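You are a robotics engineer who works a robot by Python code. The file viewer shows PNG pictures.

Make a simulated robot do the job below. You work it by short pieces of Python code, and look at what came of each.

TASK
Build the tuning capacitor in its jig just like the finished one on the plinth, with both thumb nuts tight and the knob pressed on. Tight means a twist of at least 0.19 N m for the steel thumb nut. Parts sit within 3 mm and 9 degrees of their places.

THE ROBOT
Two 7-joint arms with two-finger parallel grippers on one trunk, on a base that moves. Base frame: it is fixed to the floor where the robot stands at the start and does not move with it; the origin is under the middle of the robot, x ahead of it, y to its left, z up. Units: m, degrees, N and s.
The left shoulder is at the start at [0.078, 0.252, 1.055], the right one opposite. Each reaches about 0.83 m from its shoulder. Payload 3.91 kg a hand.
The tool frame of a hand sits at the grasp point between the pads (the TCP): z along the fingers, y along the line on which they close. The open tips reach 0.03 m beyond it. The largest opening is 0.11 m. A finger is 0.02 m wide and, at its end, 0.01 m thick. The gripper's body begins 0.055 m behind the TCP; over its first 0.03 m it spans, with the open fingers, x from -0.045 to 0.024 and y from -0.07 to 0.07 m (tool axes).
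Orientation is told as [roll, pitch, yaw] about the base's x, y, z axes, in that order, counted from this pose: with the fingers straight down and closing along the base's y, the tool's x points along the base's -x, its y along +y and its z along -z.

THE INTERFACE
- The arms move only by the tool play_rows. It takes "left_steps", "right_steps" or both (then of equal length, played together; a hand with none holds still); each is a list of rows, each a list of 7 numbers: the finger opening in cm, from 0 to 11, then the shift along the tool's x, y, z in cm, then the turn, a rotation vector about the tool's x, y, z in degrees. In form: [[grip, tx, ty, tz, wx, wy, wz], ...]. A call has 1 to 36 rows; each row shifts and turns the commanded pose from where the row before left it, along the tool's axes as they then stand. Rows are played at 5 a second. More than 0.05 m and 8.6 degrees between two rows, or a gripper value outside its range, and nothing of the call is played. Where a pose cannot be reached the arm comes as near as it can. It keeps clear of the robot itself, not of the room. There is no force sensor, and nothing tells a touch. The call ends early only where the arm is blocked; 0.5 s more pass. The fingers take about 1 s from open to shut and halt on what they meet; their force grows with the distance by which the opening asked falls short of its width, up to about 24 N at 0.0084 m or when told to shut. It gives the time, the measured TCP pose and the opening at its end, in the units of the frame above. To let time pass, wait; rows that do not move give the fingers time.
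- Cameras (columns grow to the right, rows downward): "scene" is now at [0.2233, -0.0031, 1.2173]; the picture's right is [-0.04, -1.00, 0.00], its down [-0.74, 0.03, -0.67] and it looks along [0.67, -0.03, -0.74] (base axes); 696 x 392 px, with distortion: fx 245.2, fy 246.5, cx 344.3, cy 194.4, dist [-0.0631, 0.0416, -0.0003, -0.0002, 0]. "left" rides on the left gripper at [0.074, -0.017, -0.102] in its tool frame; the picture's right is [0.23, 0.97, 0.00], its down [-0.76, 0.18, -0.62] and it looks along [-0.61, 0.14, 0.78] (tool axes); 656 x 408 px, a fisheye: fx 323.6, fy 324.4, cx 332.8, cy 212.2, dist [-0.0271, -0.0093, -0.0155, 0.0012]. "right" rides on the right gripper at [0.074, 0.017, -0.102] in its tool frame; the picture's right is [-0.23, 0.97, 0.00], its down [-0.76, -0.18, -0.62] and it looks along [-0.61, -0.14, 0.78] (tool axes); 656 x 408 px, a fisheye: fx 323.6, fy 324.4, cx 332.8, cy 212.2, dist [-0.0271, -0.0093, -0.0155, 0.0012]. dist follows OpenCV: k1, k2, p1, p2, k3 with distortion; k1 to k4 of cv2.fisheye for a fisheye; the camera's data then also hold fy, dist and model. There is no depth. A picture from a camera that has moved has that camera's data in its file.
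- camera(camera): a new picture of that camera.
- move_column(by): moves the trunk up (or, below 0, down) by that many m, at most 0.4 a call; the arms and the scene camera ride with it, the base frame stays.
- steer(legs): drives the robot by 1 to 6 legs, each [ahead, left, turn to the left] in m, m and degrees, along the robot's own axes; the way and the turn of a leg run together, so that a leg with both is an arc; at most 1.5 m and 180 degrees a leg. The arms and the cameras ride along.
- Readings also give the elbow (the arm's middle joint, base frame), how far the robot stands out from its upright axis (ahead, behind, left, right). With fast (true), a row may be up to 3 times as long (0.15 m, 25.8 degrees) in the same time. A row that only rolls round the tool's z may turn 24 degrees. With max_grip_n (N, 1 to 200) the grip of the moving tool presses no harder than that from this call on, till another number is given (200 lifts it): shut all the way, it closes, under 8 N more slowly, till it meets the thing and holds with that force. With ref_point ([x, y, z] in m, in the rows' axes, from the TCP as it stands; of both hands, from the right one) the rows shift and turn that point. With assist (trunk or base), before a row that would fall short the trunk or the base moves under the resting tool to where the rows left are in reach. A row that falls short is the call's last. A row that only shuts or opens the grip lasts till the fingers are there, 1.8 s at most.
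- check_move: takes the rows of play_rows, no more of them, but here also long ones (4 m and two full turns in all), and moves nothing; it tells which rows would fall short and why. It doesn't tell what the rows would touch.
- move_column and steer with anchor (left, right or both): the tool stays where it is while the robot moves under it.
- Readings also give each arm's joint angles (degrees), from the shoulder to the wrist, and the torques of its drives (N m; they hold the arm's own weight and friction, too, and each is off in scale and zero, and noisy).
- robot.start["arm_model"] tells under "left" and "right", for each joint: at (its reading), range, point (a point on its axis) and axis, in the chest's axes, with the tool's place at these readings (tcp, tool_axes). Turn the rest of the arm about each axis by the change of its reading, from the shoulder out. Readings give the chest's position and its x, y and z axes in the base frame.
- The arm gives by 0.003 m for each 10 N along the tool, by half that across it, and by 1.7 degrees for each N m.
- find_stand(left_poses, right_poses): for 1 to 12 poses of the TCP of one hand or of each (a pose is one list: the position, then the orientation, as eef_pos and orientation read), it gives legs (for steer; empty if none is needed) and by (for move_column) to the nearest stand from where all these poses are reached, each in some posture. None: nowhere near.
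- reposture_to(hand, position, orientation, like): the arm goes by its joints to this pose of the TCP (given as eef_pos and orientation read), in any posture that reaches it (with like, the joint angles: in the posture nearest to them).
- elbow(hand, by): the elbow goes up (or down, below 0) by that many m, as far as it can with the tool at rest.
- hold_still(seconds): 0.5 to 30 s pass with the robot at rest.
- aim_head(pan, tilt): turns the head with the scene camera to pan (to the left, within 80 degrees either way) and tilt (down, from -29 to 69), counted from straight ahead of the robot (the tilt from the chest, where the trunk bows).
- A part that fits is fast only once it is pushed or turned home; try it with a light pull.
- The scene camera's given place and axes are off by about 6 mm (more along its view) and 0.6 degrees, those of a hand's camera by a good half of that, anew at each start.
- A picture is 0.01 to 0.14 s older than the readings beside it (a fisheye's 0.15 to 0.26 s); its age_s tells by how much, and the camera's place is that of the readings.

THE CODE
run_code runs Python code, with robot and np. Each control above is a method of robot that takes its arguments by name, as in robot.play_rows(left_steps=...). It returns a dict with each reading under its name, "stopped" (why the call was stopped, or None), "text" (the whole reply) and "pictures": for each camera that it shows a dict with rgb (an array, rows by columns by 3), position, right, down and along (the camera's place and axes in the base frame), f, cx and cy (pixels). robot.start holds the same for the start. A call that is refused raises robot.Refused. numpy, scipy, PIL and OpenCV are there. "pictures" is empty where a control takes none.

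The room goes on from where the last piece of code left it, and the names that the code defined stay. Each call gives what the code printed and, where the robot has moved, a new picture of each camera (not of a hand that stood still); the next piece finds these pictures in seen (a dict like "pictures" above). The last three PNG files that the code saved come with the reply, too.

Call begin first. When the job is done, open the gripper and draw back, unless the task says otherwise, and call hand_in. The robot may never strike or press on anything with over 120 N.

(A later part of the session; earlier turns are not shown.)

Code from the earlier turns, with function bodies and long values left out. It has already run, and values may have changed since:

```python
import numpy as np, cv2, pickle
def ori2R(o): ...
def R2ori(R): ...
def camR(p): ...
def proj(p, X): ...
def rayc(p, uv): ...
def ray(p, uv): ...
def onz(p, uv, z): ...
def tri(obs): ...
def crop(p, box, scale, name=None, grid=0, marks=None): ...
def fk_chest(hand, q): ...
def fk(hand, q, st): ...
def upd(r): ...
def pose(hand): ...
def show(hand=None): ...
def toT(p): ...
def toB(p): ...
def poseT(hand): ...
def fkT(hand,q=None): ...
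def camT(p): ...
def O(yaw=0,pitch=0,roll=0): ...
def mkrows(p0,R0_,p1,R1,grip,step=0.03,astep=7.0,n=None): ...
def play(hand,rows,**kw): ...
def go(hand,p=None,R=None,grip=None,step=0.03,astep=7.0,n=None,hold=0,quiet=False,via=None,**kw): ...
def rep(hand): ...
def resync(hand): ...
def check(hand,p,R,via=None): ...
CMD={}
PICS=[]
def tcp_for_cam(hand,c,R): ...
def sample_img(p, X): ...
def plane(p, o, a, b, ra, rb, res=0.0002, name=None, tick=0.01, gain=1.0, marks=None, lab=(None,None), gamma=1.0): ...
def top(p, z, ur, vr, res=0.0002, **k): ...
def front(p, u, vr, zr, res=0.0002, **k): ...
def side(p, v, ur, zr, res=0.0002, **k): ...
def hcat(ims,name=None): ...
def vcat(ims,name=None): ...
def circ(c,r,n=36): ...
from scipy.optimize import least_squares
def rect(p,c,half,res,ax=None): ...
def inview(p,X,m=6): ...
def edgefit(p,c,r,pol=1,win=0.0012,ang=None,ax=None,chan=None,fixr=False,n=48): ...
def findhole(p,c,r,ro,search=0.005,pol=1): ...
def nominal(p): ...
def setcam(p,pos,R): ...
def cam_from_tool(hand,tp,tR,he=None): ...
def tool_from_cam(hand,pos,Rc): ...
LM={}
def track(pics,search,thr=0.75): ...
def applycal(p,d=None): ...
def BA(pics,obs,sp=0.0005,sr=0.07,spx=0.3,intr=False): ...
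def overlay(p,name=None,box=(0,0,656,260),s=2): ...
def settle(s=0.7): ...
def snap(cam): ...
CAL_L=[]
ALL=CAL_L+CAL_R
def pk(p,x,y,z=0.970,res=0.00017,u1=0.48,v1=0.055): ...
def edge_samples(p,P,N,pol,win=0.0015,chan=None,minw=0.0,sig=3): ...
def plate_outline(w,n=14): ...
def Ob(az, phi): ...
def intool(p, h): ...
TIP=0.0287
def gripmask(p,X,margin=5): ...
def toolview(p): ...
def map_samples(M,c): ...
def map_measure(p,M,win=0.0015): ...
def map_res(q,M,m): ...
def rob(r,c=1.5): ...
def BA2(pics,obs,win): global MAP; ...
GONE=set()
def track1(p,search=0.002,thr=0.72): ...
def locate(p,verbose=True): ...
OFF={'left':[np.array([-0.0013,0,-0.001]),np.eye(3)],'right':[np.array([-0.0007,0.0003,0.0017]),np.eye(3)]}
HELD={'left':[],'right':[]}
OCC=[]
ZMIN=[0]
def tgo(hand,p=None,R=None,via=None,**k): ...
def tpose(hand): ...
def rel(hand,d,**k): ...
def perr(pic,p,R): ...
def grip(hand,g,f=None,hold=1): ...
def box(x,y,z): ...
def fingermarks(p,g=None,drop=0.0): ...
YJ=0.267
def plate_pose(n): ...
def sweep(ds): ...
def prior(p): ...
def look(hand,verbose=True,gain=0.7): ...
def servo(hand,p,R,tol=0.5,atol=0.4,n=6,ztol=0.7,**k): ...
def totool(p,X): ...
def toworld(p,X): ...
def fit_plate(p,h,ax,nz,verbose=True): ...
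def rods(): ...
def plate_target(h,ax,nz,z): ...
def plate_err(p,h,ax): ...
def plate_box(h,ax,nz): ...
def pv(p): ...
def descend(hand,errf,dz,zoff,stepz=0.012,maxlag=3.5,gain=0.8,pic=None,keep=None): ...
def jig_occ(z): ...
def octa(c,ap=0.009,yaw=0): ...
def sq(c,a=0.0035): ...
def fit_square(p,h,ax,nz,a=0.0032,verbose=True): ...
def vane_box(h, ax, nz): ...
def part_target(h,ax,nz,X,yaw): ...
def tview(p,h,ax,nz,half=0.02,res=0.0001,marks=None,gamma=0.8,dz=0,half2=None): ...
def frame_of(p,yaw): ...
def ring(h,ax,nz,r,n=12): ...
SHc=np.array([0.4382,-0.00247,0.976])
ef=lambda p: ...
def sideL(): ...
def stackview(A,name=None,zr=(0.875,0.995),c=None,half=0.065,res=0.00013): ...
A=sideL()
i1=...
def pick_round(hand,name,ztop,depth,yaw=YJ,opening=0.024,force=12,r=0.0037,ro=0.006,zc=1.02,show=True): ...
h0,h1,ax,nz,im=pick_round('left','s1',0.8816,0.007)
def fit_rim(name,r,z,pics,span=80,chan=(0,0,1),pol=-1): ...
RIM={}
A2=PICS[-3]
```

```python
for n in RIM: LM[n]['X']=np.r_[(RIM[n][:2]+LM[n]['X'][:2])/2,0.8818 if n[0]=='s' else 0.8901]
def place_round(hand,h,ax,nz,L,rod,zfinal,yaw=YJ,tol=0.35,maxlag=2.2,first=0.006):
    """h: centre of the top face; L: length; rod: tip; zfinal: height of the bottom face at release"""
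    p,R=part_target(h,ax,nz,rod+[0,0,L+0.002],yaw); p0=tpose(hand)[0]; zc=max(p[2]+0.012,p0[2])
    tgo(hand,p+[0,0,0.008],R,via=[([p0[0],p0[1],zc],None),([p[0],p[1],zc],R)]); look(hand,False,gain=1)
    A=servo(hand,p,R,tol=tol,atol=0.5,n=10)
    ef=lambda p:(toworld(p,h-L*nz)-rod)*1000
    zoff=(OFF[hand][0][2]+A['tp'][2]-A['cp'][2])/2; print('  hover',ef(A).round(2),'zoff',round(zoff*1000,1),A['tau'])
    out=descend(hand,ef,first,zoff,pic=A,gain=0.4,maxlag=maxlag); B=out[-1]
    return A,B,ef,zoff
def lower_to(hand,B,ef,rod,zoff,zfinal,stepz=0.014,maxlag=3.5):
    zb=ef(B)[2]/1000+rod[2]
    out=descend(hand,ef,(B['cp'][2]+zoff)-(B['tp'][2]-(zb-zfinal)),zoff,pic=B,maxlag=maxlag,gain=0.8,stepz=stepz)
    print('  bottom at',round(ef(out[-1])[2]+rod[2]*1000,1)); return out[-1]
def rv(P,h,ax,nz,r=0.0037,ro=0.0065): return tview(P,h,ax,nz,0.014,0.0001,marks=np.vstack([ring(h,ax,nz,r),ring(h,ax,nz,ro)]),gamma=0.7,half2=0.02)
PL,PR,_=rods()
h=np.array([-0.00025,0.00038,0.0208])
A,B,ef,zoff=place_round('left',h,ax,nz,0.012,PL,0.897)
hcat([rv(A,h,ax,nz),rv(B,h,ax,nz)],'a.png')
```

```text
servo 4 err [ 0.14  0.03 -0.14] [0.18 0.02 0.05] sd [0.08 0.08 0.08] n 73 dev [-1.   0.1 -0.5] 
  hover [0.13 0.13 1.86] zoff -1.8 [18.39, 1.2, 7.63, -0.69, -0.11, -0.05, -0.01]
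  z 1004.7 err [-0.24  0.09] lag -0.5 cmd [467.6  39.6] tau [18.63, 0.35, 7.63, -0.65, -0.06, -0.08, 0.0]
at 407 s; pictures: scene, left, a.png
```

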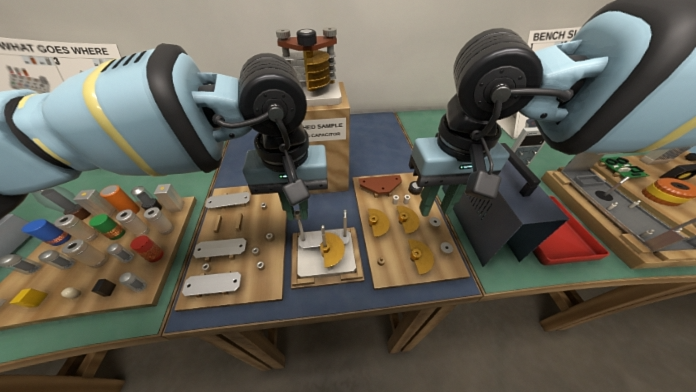

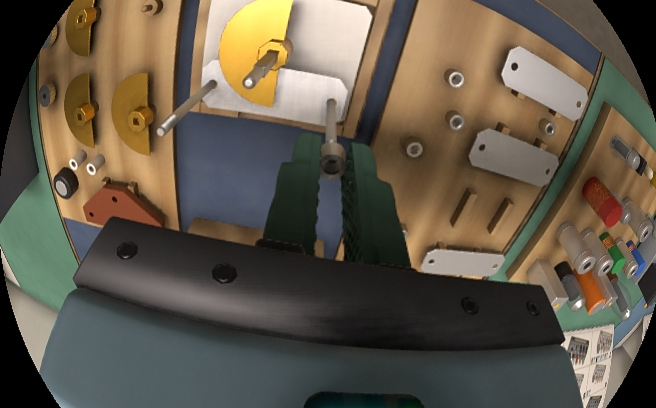

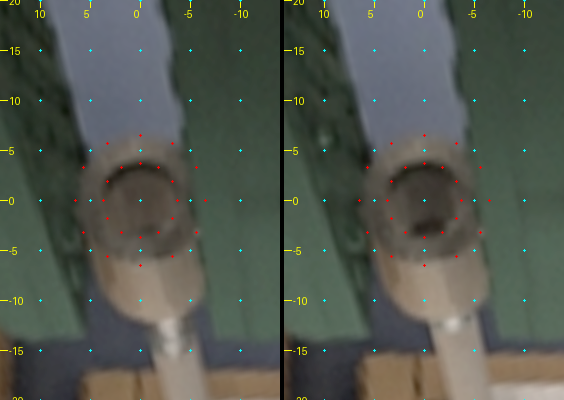

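```python
B=lower_to('left',B,ef,PL,zoff,0.8975); i0=rv(B,h,ax,nz)
def release(hand,g,up=0.10):
    print('  open',grip(hand,g,hold=2)); HELD[hand]=[]; rel(hand,[0,0,up],step=0.02)
release('left',0.021)
h0,h1,ax,nz,im=pick_round('left','s2',0.8818,0.007)
vcat([i0,im],'a.png')
```

```text
z 992.5 err [0.04 0.65] lag -0.2 cmd [467.8  39.5] tau [18.34, 0.3, 7.36, -0.34, 0.0, 0.11, 0.0]
  z 979.8 err [ 0.03 -0.28] lag -0.4 cmd [467.8  39. ] tau [18.76, 0.43, 7.65, -0.51, -0.09, -0.08, 0.01]
  z 967.2 err [0.13 0.63] lag -0.6 cmd [467.7  39.2] tau [18.69, 0.68, 7.59, -0.26, -0.04, 0.14, 0.0]
  z 954.5 err [0.02 0.26] lag -0.8 cmd [467.6  38.7] tau [18.61, 0.47, 7.62, -0.27, -0.1, -0.05, -0.01]
  z 942.5 err [-0.06 -0.34] lag -0.3 cmd [467.6  38.5] tau [18.86, 0.17, 7.7, -0.07, -0.08, -0.09, 0.0]
  z 930.5 err [ 0.26 -0.45] lag 0.2 cmd [467.7  38.7] tau [18.82, 0.62, 7.56, 0.17, -0.1, -0.06, -0.01]
  bottom at 897.7
  open 0.0211
  servo 2 err [-0.38  0.16 -0.4 ] [-0.01 -0.1  -0.17] sd [0.07 0.05 0.08] n 30 dev [-0.5 -0.4 -0.4] 
  seen at [-0.02  0.18  0.  ] 3.99
  servo 0 err [ 0.06  0.11 -0.1 ] [-0.02 -0.11 -0.17] sd [0.06 0.05 0.08] n 38 dev [ 0.4 -0.1 -0.9] 
  grip 0.0125
  map [ 0.1  0.3 21.6] fit [-0.22  0.15 21.6 ] 3.76 0.18 grip 0.024
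  map [ 0.07  0.21 21.57] fit [-0.32 -0.12 21.57] 3.66 0.18 grip 0.0125
  map [ 0.07  0.21 21.57] fit [-0.28 -0.05 21.57] 3.64 0.23 grip 0.0125
at 432 s; pictures: scene, left, a.png
```

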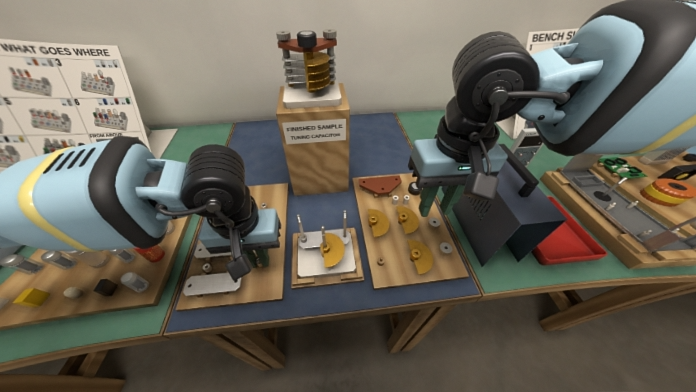

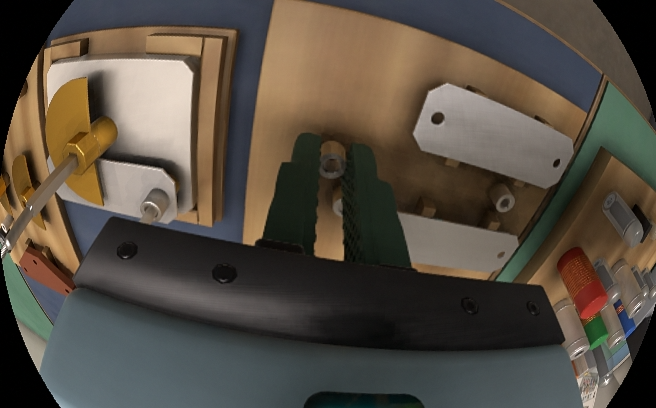

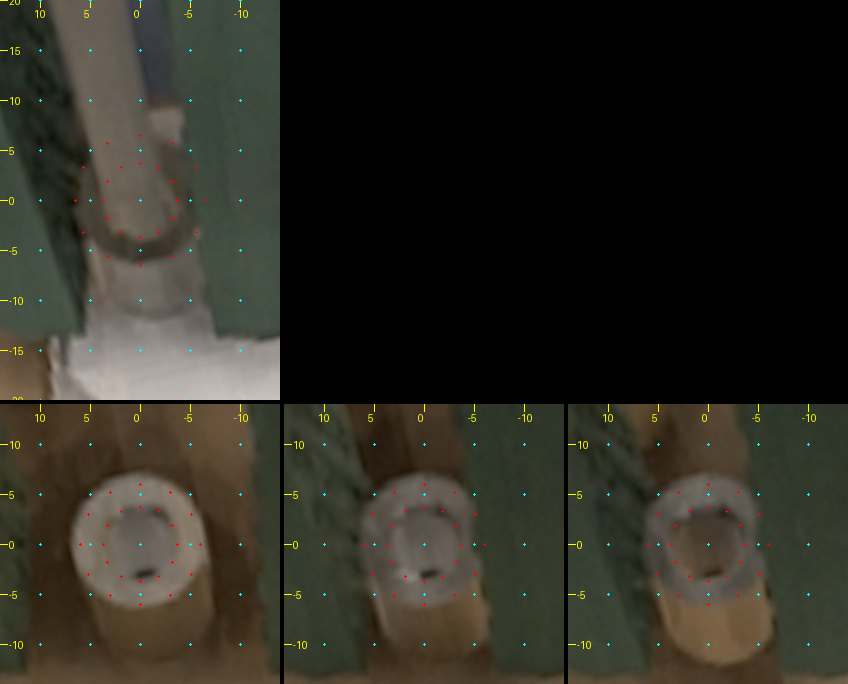

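```python
def slim(hand,n=1):
    pass
h=np.array([(h0[0]+h1[0])/2,0.0003,h0[2]])
A,B,ef,zoff=place_round('left',h,ax,nz,0.012,PR,0.901)
ims=[rv(A,h,ax,nz),rv(B,h,ax,nz)]
assert B['tp'][2]-B['cp'][2]-zoff<0.0015
B=lower_to('left',B,ef,PR,zoff,0.9005,stepz=0.018); ims.append(rv(B,h,ax,nz))
hcat(ims,'a.png')
```

```text
servo 9 err [-0.01  0.54  0.35] [-0.07 -0.02 -0.01] sd [0.08 0.1  0.08] n 85 dev [-0.9  0.  -0.3] NOT IN TOL
  hover [-0.    0.5   2.35] zoff -1.0 [18.81, 0.59, 7.49, -0.71, -0.11, -0.06, 0.01]
  z 1005.4 err [-0.28 -0.05] lag -1.0 cmd [468.7 -45.2] tau [19.11, 1.22, 7.51, -0.65, -0.12, -0.07, 0.01]
  z 991.3 err [0.13 0.37] lag -0.6 cmd [468.9 -45.2] tau [19.08, 0.8, 7.43, -0.55, -0.12, -0.03, 0.0]
  z 977.6 err [ 0.35 -0.5 ] lag 0.2 cmd [468.8 -45.4] tau [19.0, 0.43, 7.51, -0.41, -0.12, -0.07, 0.0]
  z 962.6 err [-0.25 -0.46] lag -0.4 cmd [468.6 -45. ] tau [19.12, 0.41, 7.47, -0.41, -0.11, -0.07, 0.0]
  z 948.1 err [0.04 0.27] lag -0.4 cmd [468.8 -44.7] tau [18.87, 0.48, 7.49, -0.16, -0.15, 0.0, 0.0]
  z 932.4 err [0.39 0.11] lag -1.6 cmd [468.7 -44.9] tau [18.9, 0.68, 7.46, -0.03, -0.1, -0.05, 0.01]
  bottom at 898.9
at 458 s; pictures: scene, left, a.png
```

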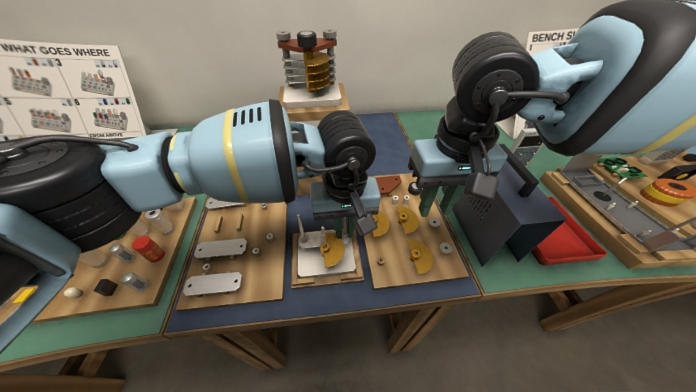

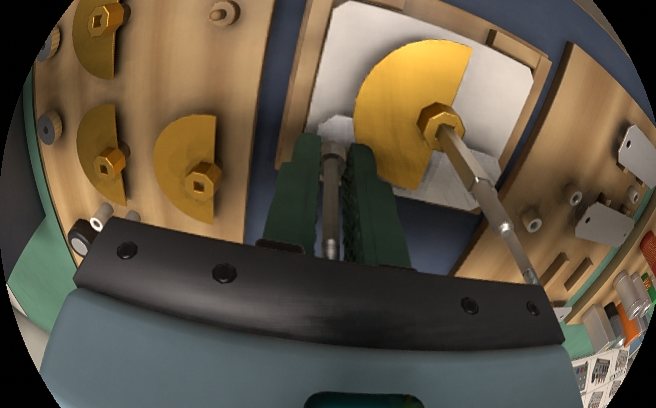

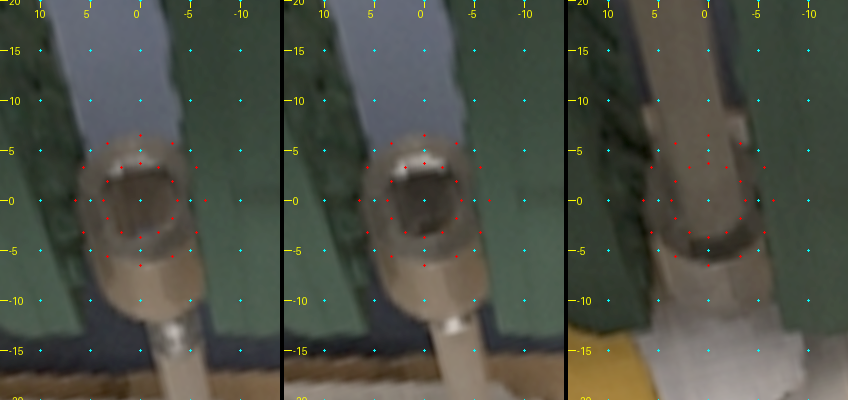

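```python
release('left',0.020)
ZP=0.8834
def see_plate(P,n):
    """refit plate n lying on its rails"""
    a,b=LM[n+'R']['X'].copy(),LM[n+'L']['X'].copy(); a[2]=b[2]=ZP
    nz=P['tR'].T@np.array([0,0,1.]); ax=P['tR'].T@(b-a); ax/=np.linalg.norm(ax)
    if inview(P,a+0.004*(a-b)/0.084,2):
        a1,sc=findhole(P,a,0.0034,0.007,0.002); h,ax=fit_plate(P,totool(P,a1),ax,nz)
        LM[n+'R']['X']=toworld(P,h); LM[n+'L']['X']=toworld(P,h+0.084*ax)
    else: print('  hole out of view'); h=totool(P,a)
    return h,ax,nz
def grab_plate(n,vg,first=False):
    c,az=plate_pose(n); d=np.array([np.cos(np.radians(az)),np.sin(np.radians(az)),0]); G=c+d*(vg-c[1])/d[1]; R=O(az); G=G-R@np.array([0,0.0004,0])
    GONE.add(n+'R'); GONE.add(n+'L')
    if first:
        p0=tpose('left')[0]; tgo('left',[G[0],G[1],0.97],R,grip=0.045,via=[([p0[0],p0[1],max(p0[2],1.03)],None),([G[0],G[1],1.03],R)]); look('left',False,gain=1)
    A=servo('left',[G[0],G[1],ZP+TIP+0.003],R,tol=0.7,atol=0.5,ztol=1); see_plate(A,n)
    A=servo('left',[G[0],G[1],ZP+TIP-0.0045],R,tol=0.9,atol=0.5)
    print('  grip',grip('left',0.0,16)); B=look('left',False,gain=0)
    h,ax,nz=see_plate(B,n); print('  plate centre',(plate_pose(n)[0]*1000).round(1),'hand',(B['tp']*1000).round(1))
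    return B,h,ax,nz
def shift_plate(n,B,h,ax,nz,c1):
    up=np.array([0,0,1.]); d=np.array([np.cos(np.radians(90+YJ)),np.sin(np.radians(90+YJ)),0])
    R=np.array([d,np.cross(up,d),up]).T@np.array([ax,np.cross(nz,ax),nz]); p=np.array([c1[0],c1[1],ZP])-R@(h+0.042*ax)
    HELD['left']=[plate_box(h,ax,nz)]
    rel('left',[0,0,0.005],step=0.003); servo('left',p+[0,0,0.005],R,tol=0.8,atol=0.6,ztol=1,step=0.008)
    A=servo('left',p+[0,0,0.0006],R,tol=1.0,atol=0.6,ztol=0.8)
    LM[n+'R']['X']=toworld(A,h); LM[n+'L']['X']=toworld(A,h+0.084*ax)
    print('  open',grip('left',0.045,hold=2)); HELD['left']=[]; rel('left',[0,0,0.008],step=0.004)
    A=look('left',False); see_plate(A,n); print('  plate now',(plate_pose(n)[0]*1000).round(1),round(plate_pose(n)[1],2)); return A
B,h,ax,nz=grab_plate('p4',0.2175,first=True)
A=shift_plate('p4',B,h,ax,nz,[0.607,0.2075])
hcat([top(x,ZP,(0.56,0.65),(0.14,0.28),0.00022,marks=fingermarks(x)) for x in (B,A)],'a.png')
```

```text
open 0.0203
  servo 1 err [-0.17  0.22  0.38] [ 0.22 -0.24 -0.  ] sd [0.08 0.13 0.13] n 13 dev [ 0.2  0.1 -0.1] 
  plate: hole [37.53  0.4  31.94] r 3.43 res 0.07 edge off -0.0 width 35.81 36.18 far [-46.46   0.33  32.24]
  servo 0 err [ 0.    0.39 -0.43] [ 0.28 -0.26  0.05] sd [0.12 0.34 0.36] n 11 dev [0.4 0.3 0.3] 
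  grip 0.035
  plate: hole [37.67  0.52 24.27] r 3.42 res 0.03 edge off -0.01 width 36.0 35.98 far [-46.33   0.37  23.98]
  plate centre [606.  222.7 883.4] hand [606.7 218.5 907.5]
  servo 0 err [ 0.4   0.06 -0.41] [-0.12  0.    0.13] sd [0.06 0.07 0.11] n 12 dev [ 0.2 -0.  -0.6] 
  servo 0 err [-0.62  0.42 -0.24] [-0.13  0.02  0.1 ] sd [0.06 0.07 0.11] n 12 dev [ 0.1 -0.4 -1.1] 
  open 0.0452
  plate: hole [37.48  1.06 33.04] r 3.41 res 0.06 edge off -0.04 width 35.79 36.07 far [-46.51   0.88  32.56]
  plate now [606.6 207.7 883.4] 90.3
at 477 s; pictures: scene, left, a.png
```

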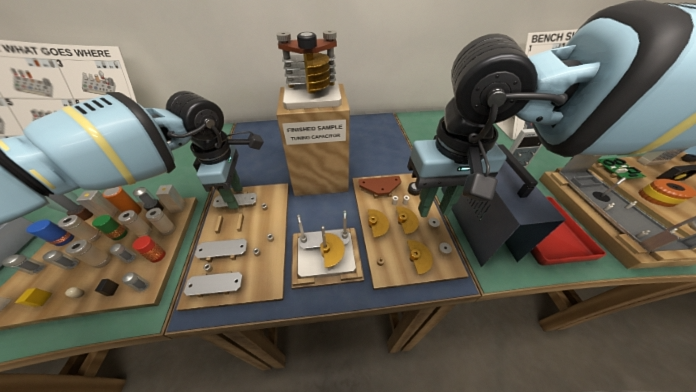

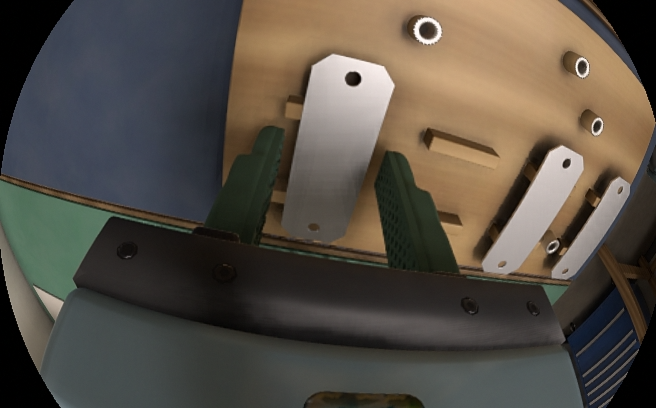

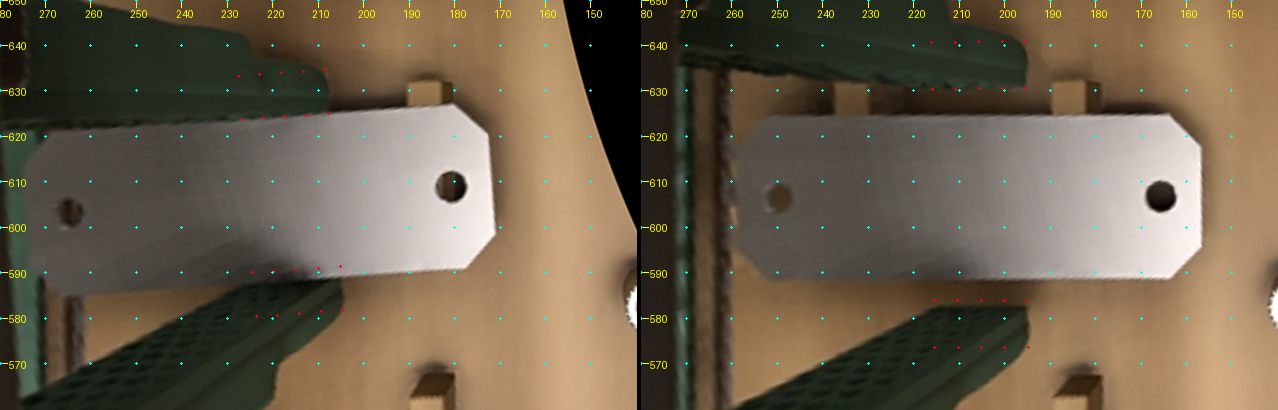

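```python
B,h,ax,nz=grab_plate('p4',0.218)
A=shift_plate('p4',B,h,ax,nz,[0.607,0.1948])
def take_plate(n,first=False):
    B,h,ax,nz=grab_plate(n,0.218,first); HELD['left']=[plate_box(h,ax,nz)]
    rel('left',[0,0,0.012],step=0.006); A=look('left',False); h1,ax1=fit_plate(A,h,ax,nz)
    assert np.linalg.norm(h1-h)<0.0004 and 0.0635<h1[0]<0.068
    return h1,ax1,nz
def pv(p): return plane(toolview(p),h,-ax,np.cross(nz,-ax),(-0.098,0.012),(-0.023,0.023),0.00016,tick=0,marks=np.vstack([circ(h,0.0034,12),circ(h+0.084*ax,0.0034,12)]),gamma=0.8)
def start_plate(h,ax,nz):
    p,R=plate_target(h,ax,nz,0.9765+0.002+0.002); p0=tpose('left')[0]
    tgo('left',p+[0,0,0.008],R,via=[([p0[0],p0[1],p[2]+0.015],None),([p[0],p0[1]-0.03,p[2]+0.015],None),(p+[0,0,0.015],R)]); look('left',False,gain=1)
    A=servo('left',p,R,tol=0.4,atol=0.3,n=10); zoff=(OFF['left'][0][2]+A['tp'][2]-A['cp'][2])/2
    print('  hover',plate_err(A,h,ax),round(zoff*1000,1),A['tau'])
    ef=lambda p:np.mean(plate_err(p,h,ax),0)
    B=descend('left',ef,0.0065,zoff,pic=A,gain=0.4)[-1]
    return A,B,ef,zoff
h,ax,nz=take_plate('p4')
A,B,ef,zoff=start_plate(h,ax,nz)
hcat([pv(A),pv(B)],'a.png')
```

```text
servo 2 err [-0.32  0.13  0.22] [-0.1  -0.06 -0.21] sd [0.08 0.12 0.12] n 14 dev [ 0.6  0.  -1.3] 
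  plate: hole [52.5  -0.02 32.02] r 3.44 res 0.04 edge off -0.02 width 35.83 36.04 far [-31.5    0.34  31.87]
  servo 0 err [-0.21 -0.46  0.23] [-0.06  0.01 -0.09] sd [0.08 0.11 0.11] n 14 dev [ 0.9 -0.4 -0.2] 
  grip 0.0352
  plate: hole [52.58  0.35 24.67] r 3.4 res 0.04 edge off -0.02 width 35.9 35.69 far [-31.42   0.4   24.52]
  plate centre [606.4 208.  883.4] hand [606.7 218.6 908. ]
  servo 1 err [-0.32  0.24  0.25] [ 0.01  0.02 -0.02] sd [0.06 0.07 0.11] n 15 dev [ 0.1 -0.1 -0.4] 
  servo 0 err [-0.35  0.23  0.41] [-0.05 -0.08 -0.07] sd [0.06 0.07 0.09] n 15 dev [ 0.6 -0.4 -0.6] 
  open 0.0454
  plate: hole [52.58  0.5  33.58] r 3.41 res 0.04 edge off 0.0 width 35.98 35.96 far [-31.42   0.52  33.5 ]
  plate now [606.6 195.2 883.4] 90.19
  servo 1 err [ 0.03 -0.21  0.32] [-0.11 -0.11 -0.06] sd [0.08 0.12 0.12] n 14 dev [ 0.1 -0.2 -0.1] 
  plate: hole [64.75  0.47 32.15] r 3.41 res 0.04 edge off 0.05 width 36.12 35.89 far [-19.25   0.28  31.98]
  servo 0 err [-0.02 -0.35 -0.42] [-0.15 -0.08 -0.04] sd [0.08 0.13 0.12] n 14 dev [ 0.7  0.8 -0.2] 
  grip 0.0353
  plate: hole [64.29  0.26 23.82] r 3.38 res 0.03 edge off 0.04 width 36.07 35.78 far [-19.71   0.2   23.6 ]
  plate centre [606.8 195.2 883.4] hand [606.9 217.5 907.1]
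  plate: hole [64.3   0.29 23.82] r 3.37 res 0.03 edge off 0.04 width 36.17 35.77 far [-19.7    0.16  23.6 ]
  servo 3 err [-0.28  0.07  0.57] [-0.08  0.13 -0.09] sd [0.11 0.11 0.17] n 36 dev [-0.5  0.4 -0.3] 
  hover (array([-0.43, -0.  ,  4.66]), array([-0.3 ,  0.07,  4.54])) -0.3 [18.59, 1.1, 7.58, -0.87, -0.14, -0.11, -0.01]
  z 997.9 err [-0.22 -0.28] lag -0.2 cmd [468.  19.] tau [18.72, 0.98, 7.69, -0.79, -0.12, -0.1, 0.01]
at 508 s; pictures: scene, left, a.png
```

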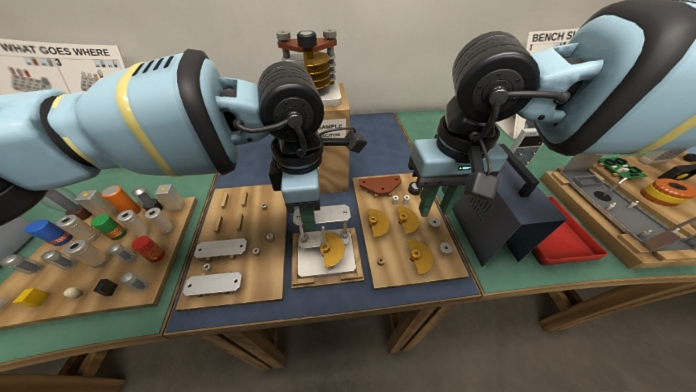

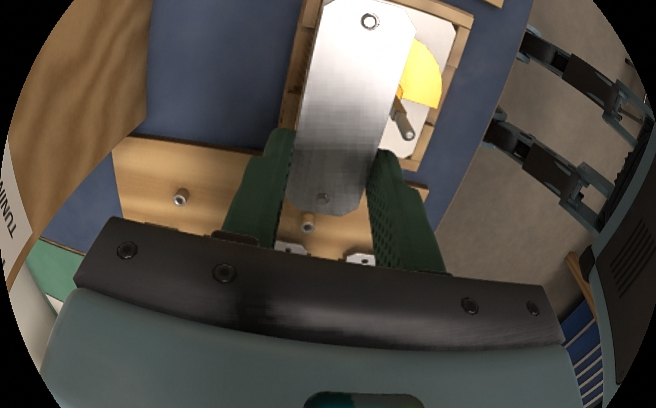

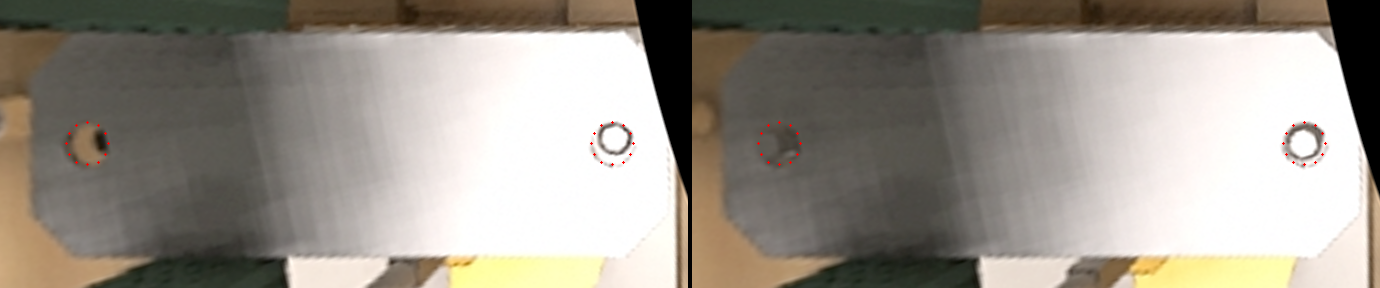

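```python
def finish_plate(B,ef,zoff,ztop):
    zb=ef(B)[2]/1000+0.9765
    B=descend('left',ef,(B['cp'][2]+zoff)-(B['tp'][2]-(zb-ztop-0.0025)),zoff,pic=B,stepz=0.013)[-1]
    z=ef(B)[2]/1000+0.9765; print('  top at',round(z*1000,1)); assert z<ztop+0.006
    im=pv(B); release('left',0.043,up=1.02-z-0.02); OCC[0]=jig_occ(ztop)[0]; ZMIN[0]=ztop+0.016
    return im
def sideL(az=-45,cam=(0.32,0.135,1.0),phi=50):
    R=Ob(az,phi); p=tcp_for_cam('left',cam,R); via=[([0.43,0.13,1.04],O(0))]; t=check('left',p,R,via=via)
    assert 'every row' in t, t
    o=[OFF['left'][0].copy(),OFF['left'][1].copy()]
    tgo('left',p,R,grip=0.11,via=via); A=look('left'); OFF['left']=o
    return A
def rodviews(A,zr,res=0.00011): return hcat([stackview(A,c=c,half=0.02,zr=zr,res=res) for c in (PL,SHc,PR)])
im=finish_plate(B,ef,zoff,0.9095)
A=sideL(); rodviews(A,(0.885,0.935)).save('a.png')
```

```text
z 985.6 err [0.43 0.02] lag -0.1 cmd [468.2  19.2] tau [18.69, 1.02, 7.77, -0.78, -0.12, -0.08, 0.0]
  z 973.3 err [-0.48  0.02] lag 0.2 cmd [467.8  19.2] tau [18.74, 0.55, 7.69, -0.56, -0.04, -0.03, 0.01]
  z 960.9 err [ 0.24 -0.28] lag 0.2 cmd [468.2  19.2] tau [19.09, 0.55, 7.63, -0.55, -0.13, -0.1, -0.01]
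  z 949.1 err [0.29 0.12] lag 1.0 cmd [468.   19.4] tau [18.71, 0.49, 7.65, -0.33, -0.13, -0.07, 0.0]
  z 936.0 err [-0.44  0.54] lag 0.4 cmd [467.8  19.3] tau [19.18, 0.23, 7.58, -0.32, -0.09, -0.02, -0.01]
  top at 912.4
  open 0.0432
  loc: edges 42 holes 1 med 0.89 dev [-0.35 -1.14 -0.42] sd [0.15 0.13 0.19] true [422.18  57.27 991.25] [ -0.09 -49.9  -44.96]
at 525 s; pictures: scene, left, a.png
```

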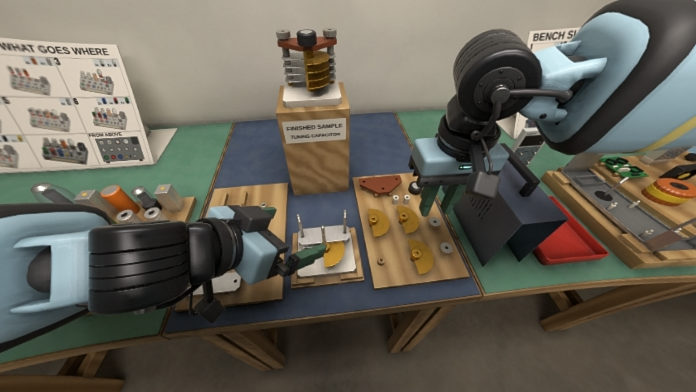

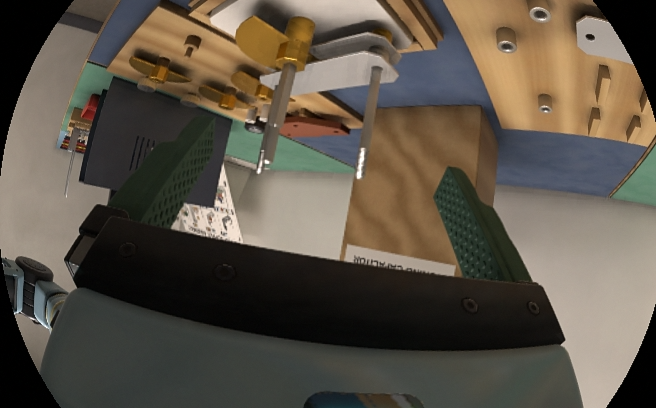

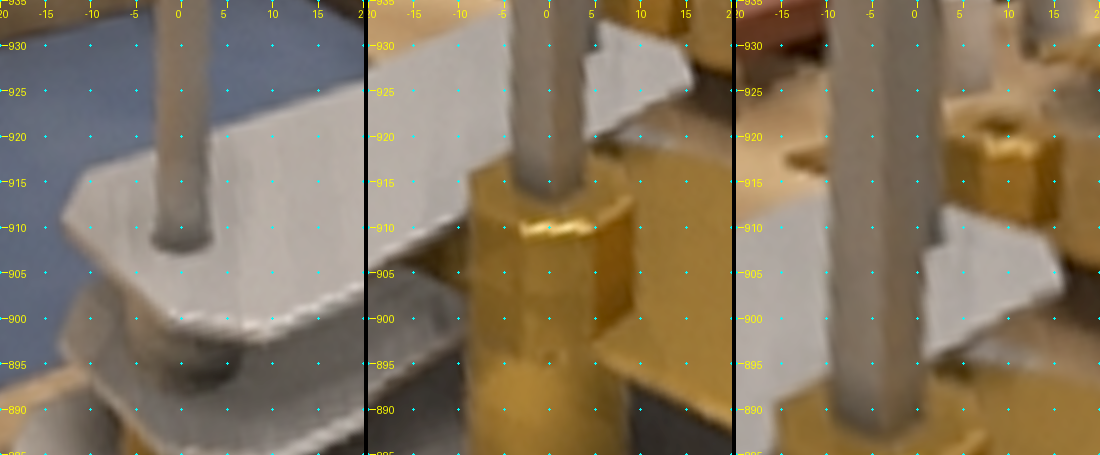

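```python
def parkL(): tgo('left',[0.43,0.20,1.06],O(0),via=[([0.42,0.12,1.04],Ob(-20,25))] if R2ori(CMD['left']['R'])[1]<-20 else None)
def take_vane(n):
    Rv=O(YJ); c=LM[n]['X'].copy(); c[2]=0.8944; p0=tpose('right')[0]
    tgo('right',[c[0],c[1],0.97],Rv,grip=0.03,via=[([p0[0],p0[1],max(p0[2],1.02)],None),([c[0],c[1],1.02],Rv)]); look('right',False,gain=1)
    A=servo('right',[c[0],c[1]-0.0004,c[2]+TIP+0.004],Rv,tol=0.7,atol=0.5,ztol=1); GONE.add(n)
    ax,nz=frame_of(A,YJ); print('  map',(totool(A,c)*1000).round(2)); fit_square(A,totool(A,c),ax,nz)
    A2=servo('right',[c[0],c[1]-0.0004,c[2]+TIP-0.008],Rv,tol=0.7,atol=0.5)
    print('  grip',grip('right',0.0,16)); B=look('right',False,gain=0)
    ax,nz=frame_of(B,YJ); print('  map',(totool(B,c)*1000).round(2)); h=fit_square(B,totool(B,c),ax,nz); HELD['right']=[vane_box(h,ax,nz)]
    rel('right',[0,0,0.02],step=0.004); C=look('right',False); h1=fit_square(C,h,ax,nz)
    assert np.linalg.norm(h1-h)<0.0004 and 0.0168<C['grip']<0.0185
    b=np.cross(nz,ax)
    im=tview(C,h1,ax,nz,0.045,0.0002,marks=np.array([h1-0.012*nz+0.0042*b+s*ax for s in np.linspace(-0.038,0.038,9)]),dz=-0.012)
    return (h+h1)/2,ax,nz,im
def start_vane(h,ax,nz):
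    A,B,ef,zoff=place_round('right',h,ax,nz,0.014,SHc,0,tol=0.4)
    if B['tp'][2]-B['cp'][2]-zoff<0.0018: B=descend('right',ef,0.021,zoff,stepz=0.0075,pic=B,maxlag=2.8)[-1]
    print('  bottom',round(ef(B)[2]+976,1))
    return A,B,ef,zoff
parkL()
h,ax,nz,im=take_vane('v2')
A,B,ef,zoff=start_vane(h,ax,nz)
hcat([im,tview(B,h,ax,nz,0.045,0.0002,dz=-0.012)],'a.png')
```

```text
servo 0 err [ 0.3 -0.5 -0.4] [ 0.08  0.05 -0.17] sd [0.11 0.08 0.09] n 45 dev [-0.5  0.   0.3] 
  map [ 0.28  0.85 32.3 ]
  square [ 0.6   0.87 32.3 ] size [6.15 6.3 ]
  servo 1 err [ 0.05 -0.    0.63] [ 0.06 -0.01 -0.14] sd [0.1  0.08 0.08] n 44 dev [-0.3 -1.1 -0.1] 
  grip 0.0177
  map [-0.09 -0.   20.56]
  square [ 0.48  0.44 20.56] size [6.1  6.15]
  square [ 0.51  0.29 20.57] size [6.3 6.3]
  servo 0 err [-0.13  0.09 -0.45] [-0.16 -0.04 -0.01] sd [0.1  0.09 0.1 ] n 53 dev [ 0.5  0.  -0.3] 
  hover [-0.11 -0.    1.55] zoff 0.0 [12.94, 0.73, 10.73, -2.44, -0.04, 0.17, 0.1]
  z 1005.9 err [ 0.22 -0.09] lag -0.3 cmd [439.5  -2.8] tau [13.01, 0.87, 10.88, -2.37, 0.0, 0.18, 0.09]
  z 999.9 err [-0.04 -0.2 ] lag 0.7 cmd [439.3  -2.8] tau [12.52, 1.24, 9.73, -2.07, 0.06, 0.7, 0.1]
  z 991.3 err [ 0.28 -0.17] lag -0.9 cmd [439.4  -2.6] tau [13.15, 0.42, 10.83, -2.26, -0.01, 0.16, 0.1]
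  z 985.2 err [ 0.03 -0.12] lag -0.0 cmd [439.1  -2.5] tau [12.24, 0.01, 10.27, -0.92, 0.51, 0.2, 0.11]
  bottom 950.6
at 549 s; pictures: scene, right, left, a.png
```

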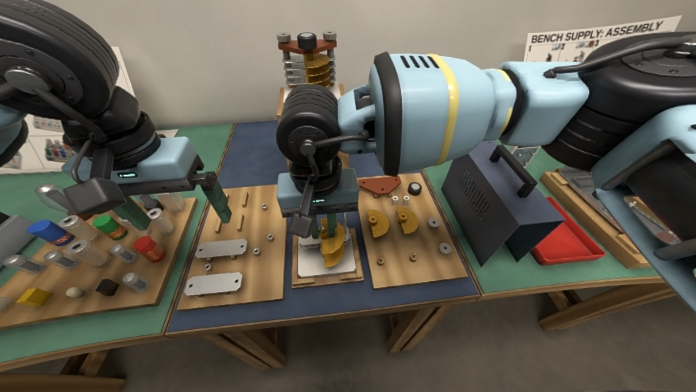

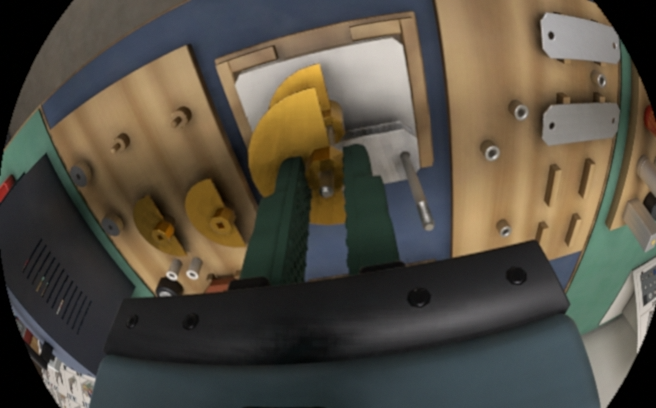

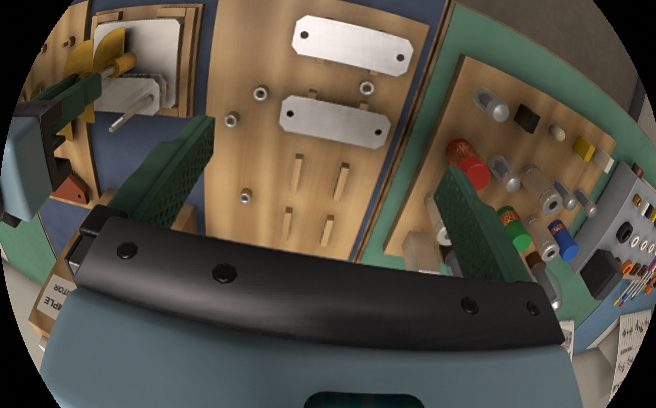

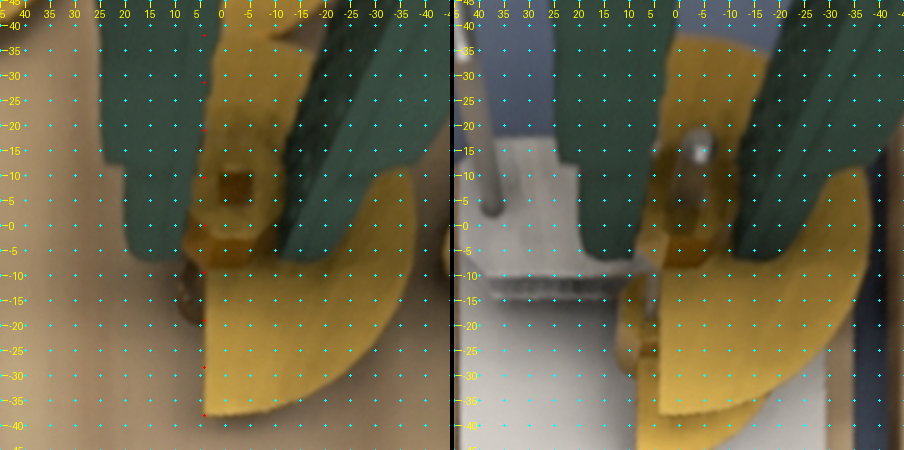

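```python
def finish_vane(B,ef,zoff,zseat):
    B=lower_to('right',B,ef,SHc,zoff,zseat+0.0012,stepz=0.011)
    z=ef(B)[2]/1000+SHc[2]; assert z<zseat+0.004
    im=tview(B,h,ax,nz,0.045,0.0002,dz=-0.012)
    release('right',0.027,up=1.0-z-0.005)
    OCC[1]=np.array([SHc*[1,1,0]+[0.04*np.cos(t),-0.04*np.sin(t),zz] for t in np.linspace(-0.15,np.pi+0.15,12) for zz in (0.902,zseat+0.002)])
    tgo('right',[0.45,-0.20,1.04],O(YJ)); return im
im=finish_vane(B,ef,zoff,0.9145)
h0,h1,ax,nz,im2=pick_round('left','s6',0.8818,0.007)
h=np.array([(h0[0]+h1[0])/2,0.0003,h0[2]]); assert abs(h0[0]-h1[0])<0.001
A,B,ef,zoff=place_round('left',h,ax,nz,0.012,PL,0,tol=0.45)
vcat([hcat([im,rv(A,h,ax,nz),rv(B,h,ax,nz)]),im2],'a.png')
```

```text
z 975.9 err [-0.25 -0.15] lag -0.5 cmd [439.1  -2.4] tau [12.13, -0.09, 10.48, -0.79, 0.51, 0.16, 0.09]
  z 967.1 err [-0.03 -0.05] lag -0.7 cmd [439.3  -2.2] tau [13.17, 0.65, 10.8, -1.74, 0.0, 0.17, 0.1]
  z 958.8 err [0.14 0.18] lag -0.1 cmd [439.3  -2.2] tau [13.13, 0.38, 10.87, -1.73, -0.01, 0.13, 0.09]
  z 950.0 err [-0.01 -0.32] lag -0.2 cmd [439.2  -2.3] tau [13.26, 0.24, 10.79, -1.63, 0.0, 0.2, 0.11]
  bottom at 915.5
  open 0.0266
  servo 1 err [0.34 0.   0.01] [-0.22  0.27 -0.06] sd [0.06 0.05 0.09] n 16 dev [-0.5 -0.6  0. ] 
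  seen at [0.2  0.12 0.  ] 3.57
  servo 0 err [-0.11 -0.18 -0.27] [ 0.26 -0.2  -0.09] sd [0.06 0.05 0.09] n 15 dev [ 0.8 -0.  -0.4] 
  grip 0.0111
  map [-0.04  0.48 21.43] fit [-0.08  0.56 21.43] 3.8 0.21 grip 0.0242
  map [ 0.05  0.39 21.48] fit [-0.34 -0.29 21.48] 3.72 0.23 grip 0.0111
  map [ 0.05  0.39 21.48] fit [-0.34 -0.04 21.48] 3.7 0.34 grip 0.0111
  servo 2 err [ 0.23 -0.19 -0.42] [ 0.02 -0.01  0.06] sd [0.09 0.09 0.09] n 68 dev [-0.3  0.1  0. ] 
  hover [ 0.24 -0.18  1.58] zoff 0.7 [18.64, 1.26, 7.61, -0.78, -0.13, -0.06, 0.0]
  z 1005.6 err [-0.18  0.6 ] lag -0.0 cmd [467.1  40.2] tau [18.81, 0.27, 7.6, -0.66, -0.11, -0.04, 0.0]
at 580 s; pictures: scene, right, left, a.png
```

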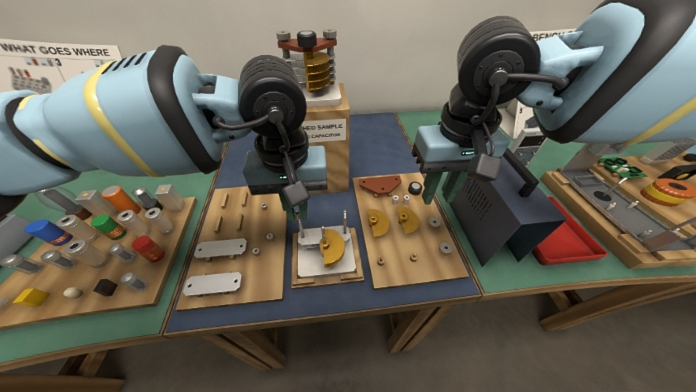

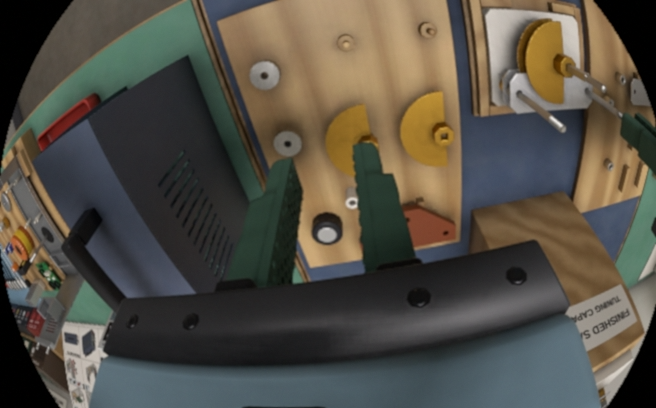

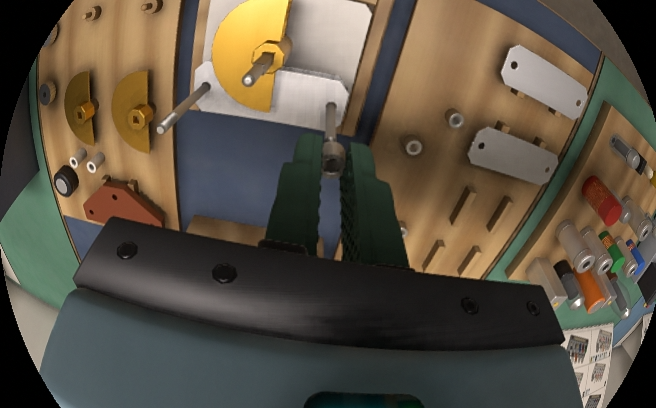

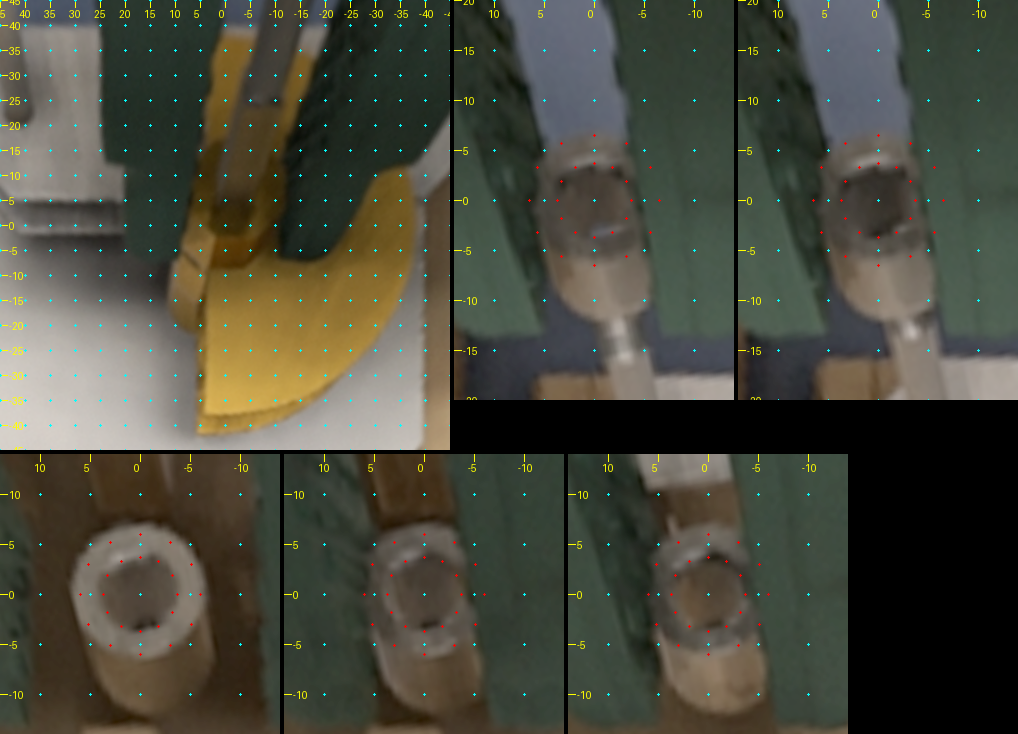

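```python
def finish_spacer(hand,B,ef,rod,zoff,zb,g=0.0205):
    assert B['tp'][2]-B['cp'][2]-zoff<0.0016
    B=lower_to(hand,B,ef,rod,zoff,zb,stepz=0.016); z=ef(B)[2]/1000+rod[2]; assert z<zb+0.004
    im=rv(B,h,ax,nz); release(hand,g,up=1.0-z); return im
im=finish_spacer('left',B,ef,PL,zoff,0.912)
h0,h1,ax,nz,im2=pick_round('left','s3',0.8818,0.007)
h=np.array([(h0[0]+h1[0])/2,0.0003,h0[2]]); assert abs(h0[0]-h1[0])<0.001
A,B,ef,zoff=place_round('left',h,ax,nz,0.012,PR,0,tol=0.45)
vcat([hcat([im,rv(A,h,ax,nz),rv(B,h,ax,nz)]),im2],'a.png')
```

```text
z 990.2 err [0.02 0.39] lag -0.4 cmd [467.2  39.7] tau [18.83, 0.81, 7.54, -0.59, -0.11, -0.05, 0.0]
  z 975.2 err [-0.06  0.28] lag -0.4 cmd [467.2  39.4] tau [18.58, 0.89, 7.64, -0.34, -0.11, -0.05, 0.01]
  z 959.1 err [-0.09  0.06] lag -1.4 cmd [467.3  39.2] tau [18.72, 0.31, 7.56, -0.16, -0.12, -0.06, 0.0]
  z 943.8 err [0.06 0.11] lag -1.7 cmd [467.3  39.1] tau [18.82, 0.92, 7.64, -0.05, -0.12, -0.06, 0.0]
  bottom at 910.3
  open 0.0207
  servo 2 err [ 0.06  0.06 -0.22] [0.2  0.19 0.03] sd [0.05 0.05 0.08] n 52 dev [ 0.  -0.4 -0.6] 
  seen at [0.36 0.17 0.  ] 3.91
  servo 1 err [ 0.15 -0.06  0.17] [-0.29 -0.25 -0.01] sd [0.06 0.05 0.07] n 51 dev [ 0.5  0.2 -0.3] 
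  grip 0.0109
  map [ 0.25  0.57 21.86] fit [-0.29  0.7  21.86] 3.83 0.14 grip 0.0238
  map [ 0.26  0.46 21.89] fit [ 0.29 -0.09 21.9 ] 3.65 0.61 grip 0.0109
  map [ 0.26  0.46 21.89] fit [ 0.32 -0.23 21.9 ] 3.62 0.29 grip 0.0109
  servo 9 err [ 0.44 -0.41  0.09] [-0.02 -0.02 -0.01] sd [0.08 0.1  0.08] n 81 dev [-0.9 -1.2 -0.4] NOT IN TOL
  hover [ 0.46 -0.42  2.09] zoff -0.4 [18.76, 1.28, 7.54, -0.58, -0.1, -0.07, 0.01]
  z 1006.3 err [-0.25 -0.15] lag -0.1 cmd [468.8 -43.8] tau [18.68, 1.05, 7.5, -0.58, -0.11, -0.06, 0.0]
at 619 s; pictures: scene, left, a.png
```

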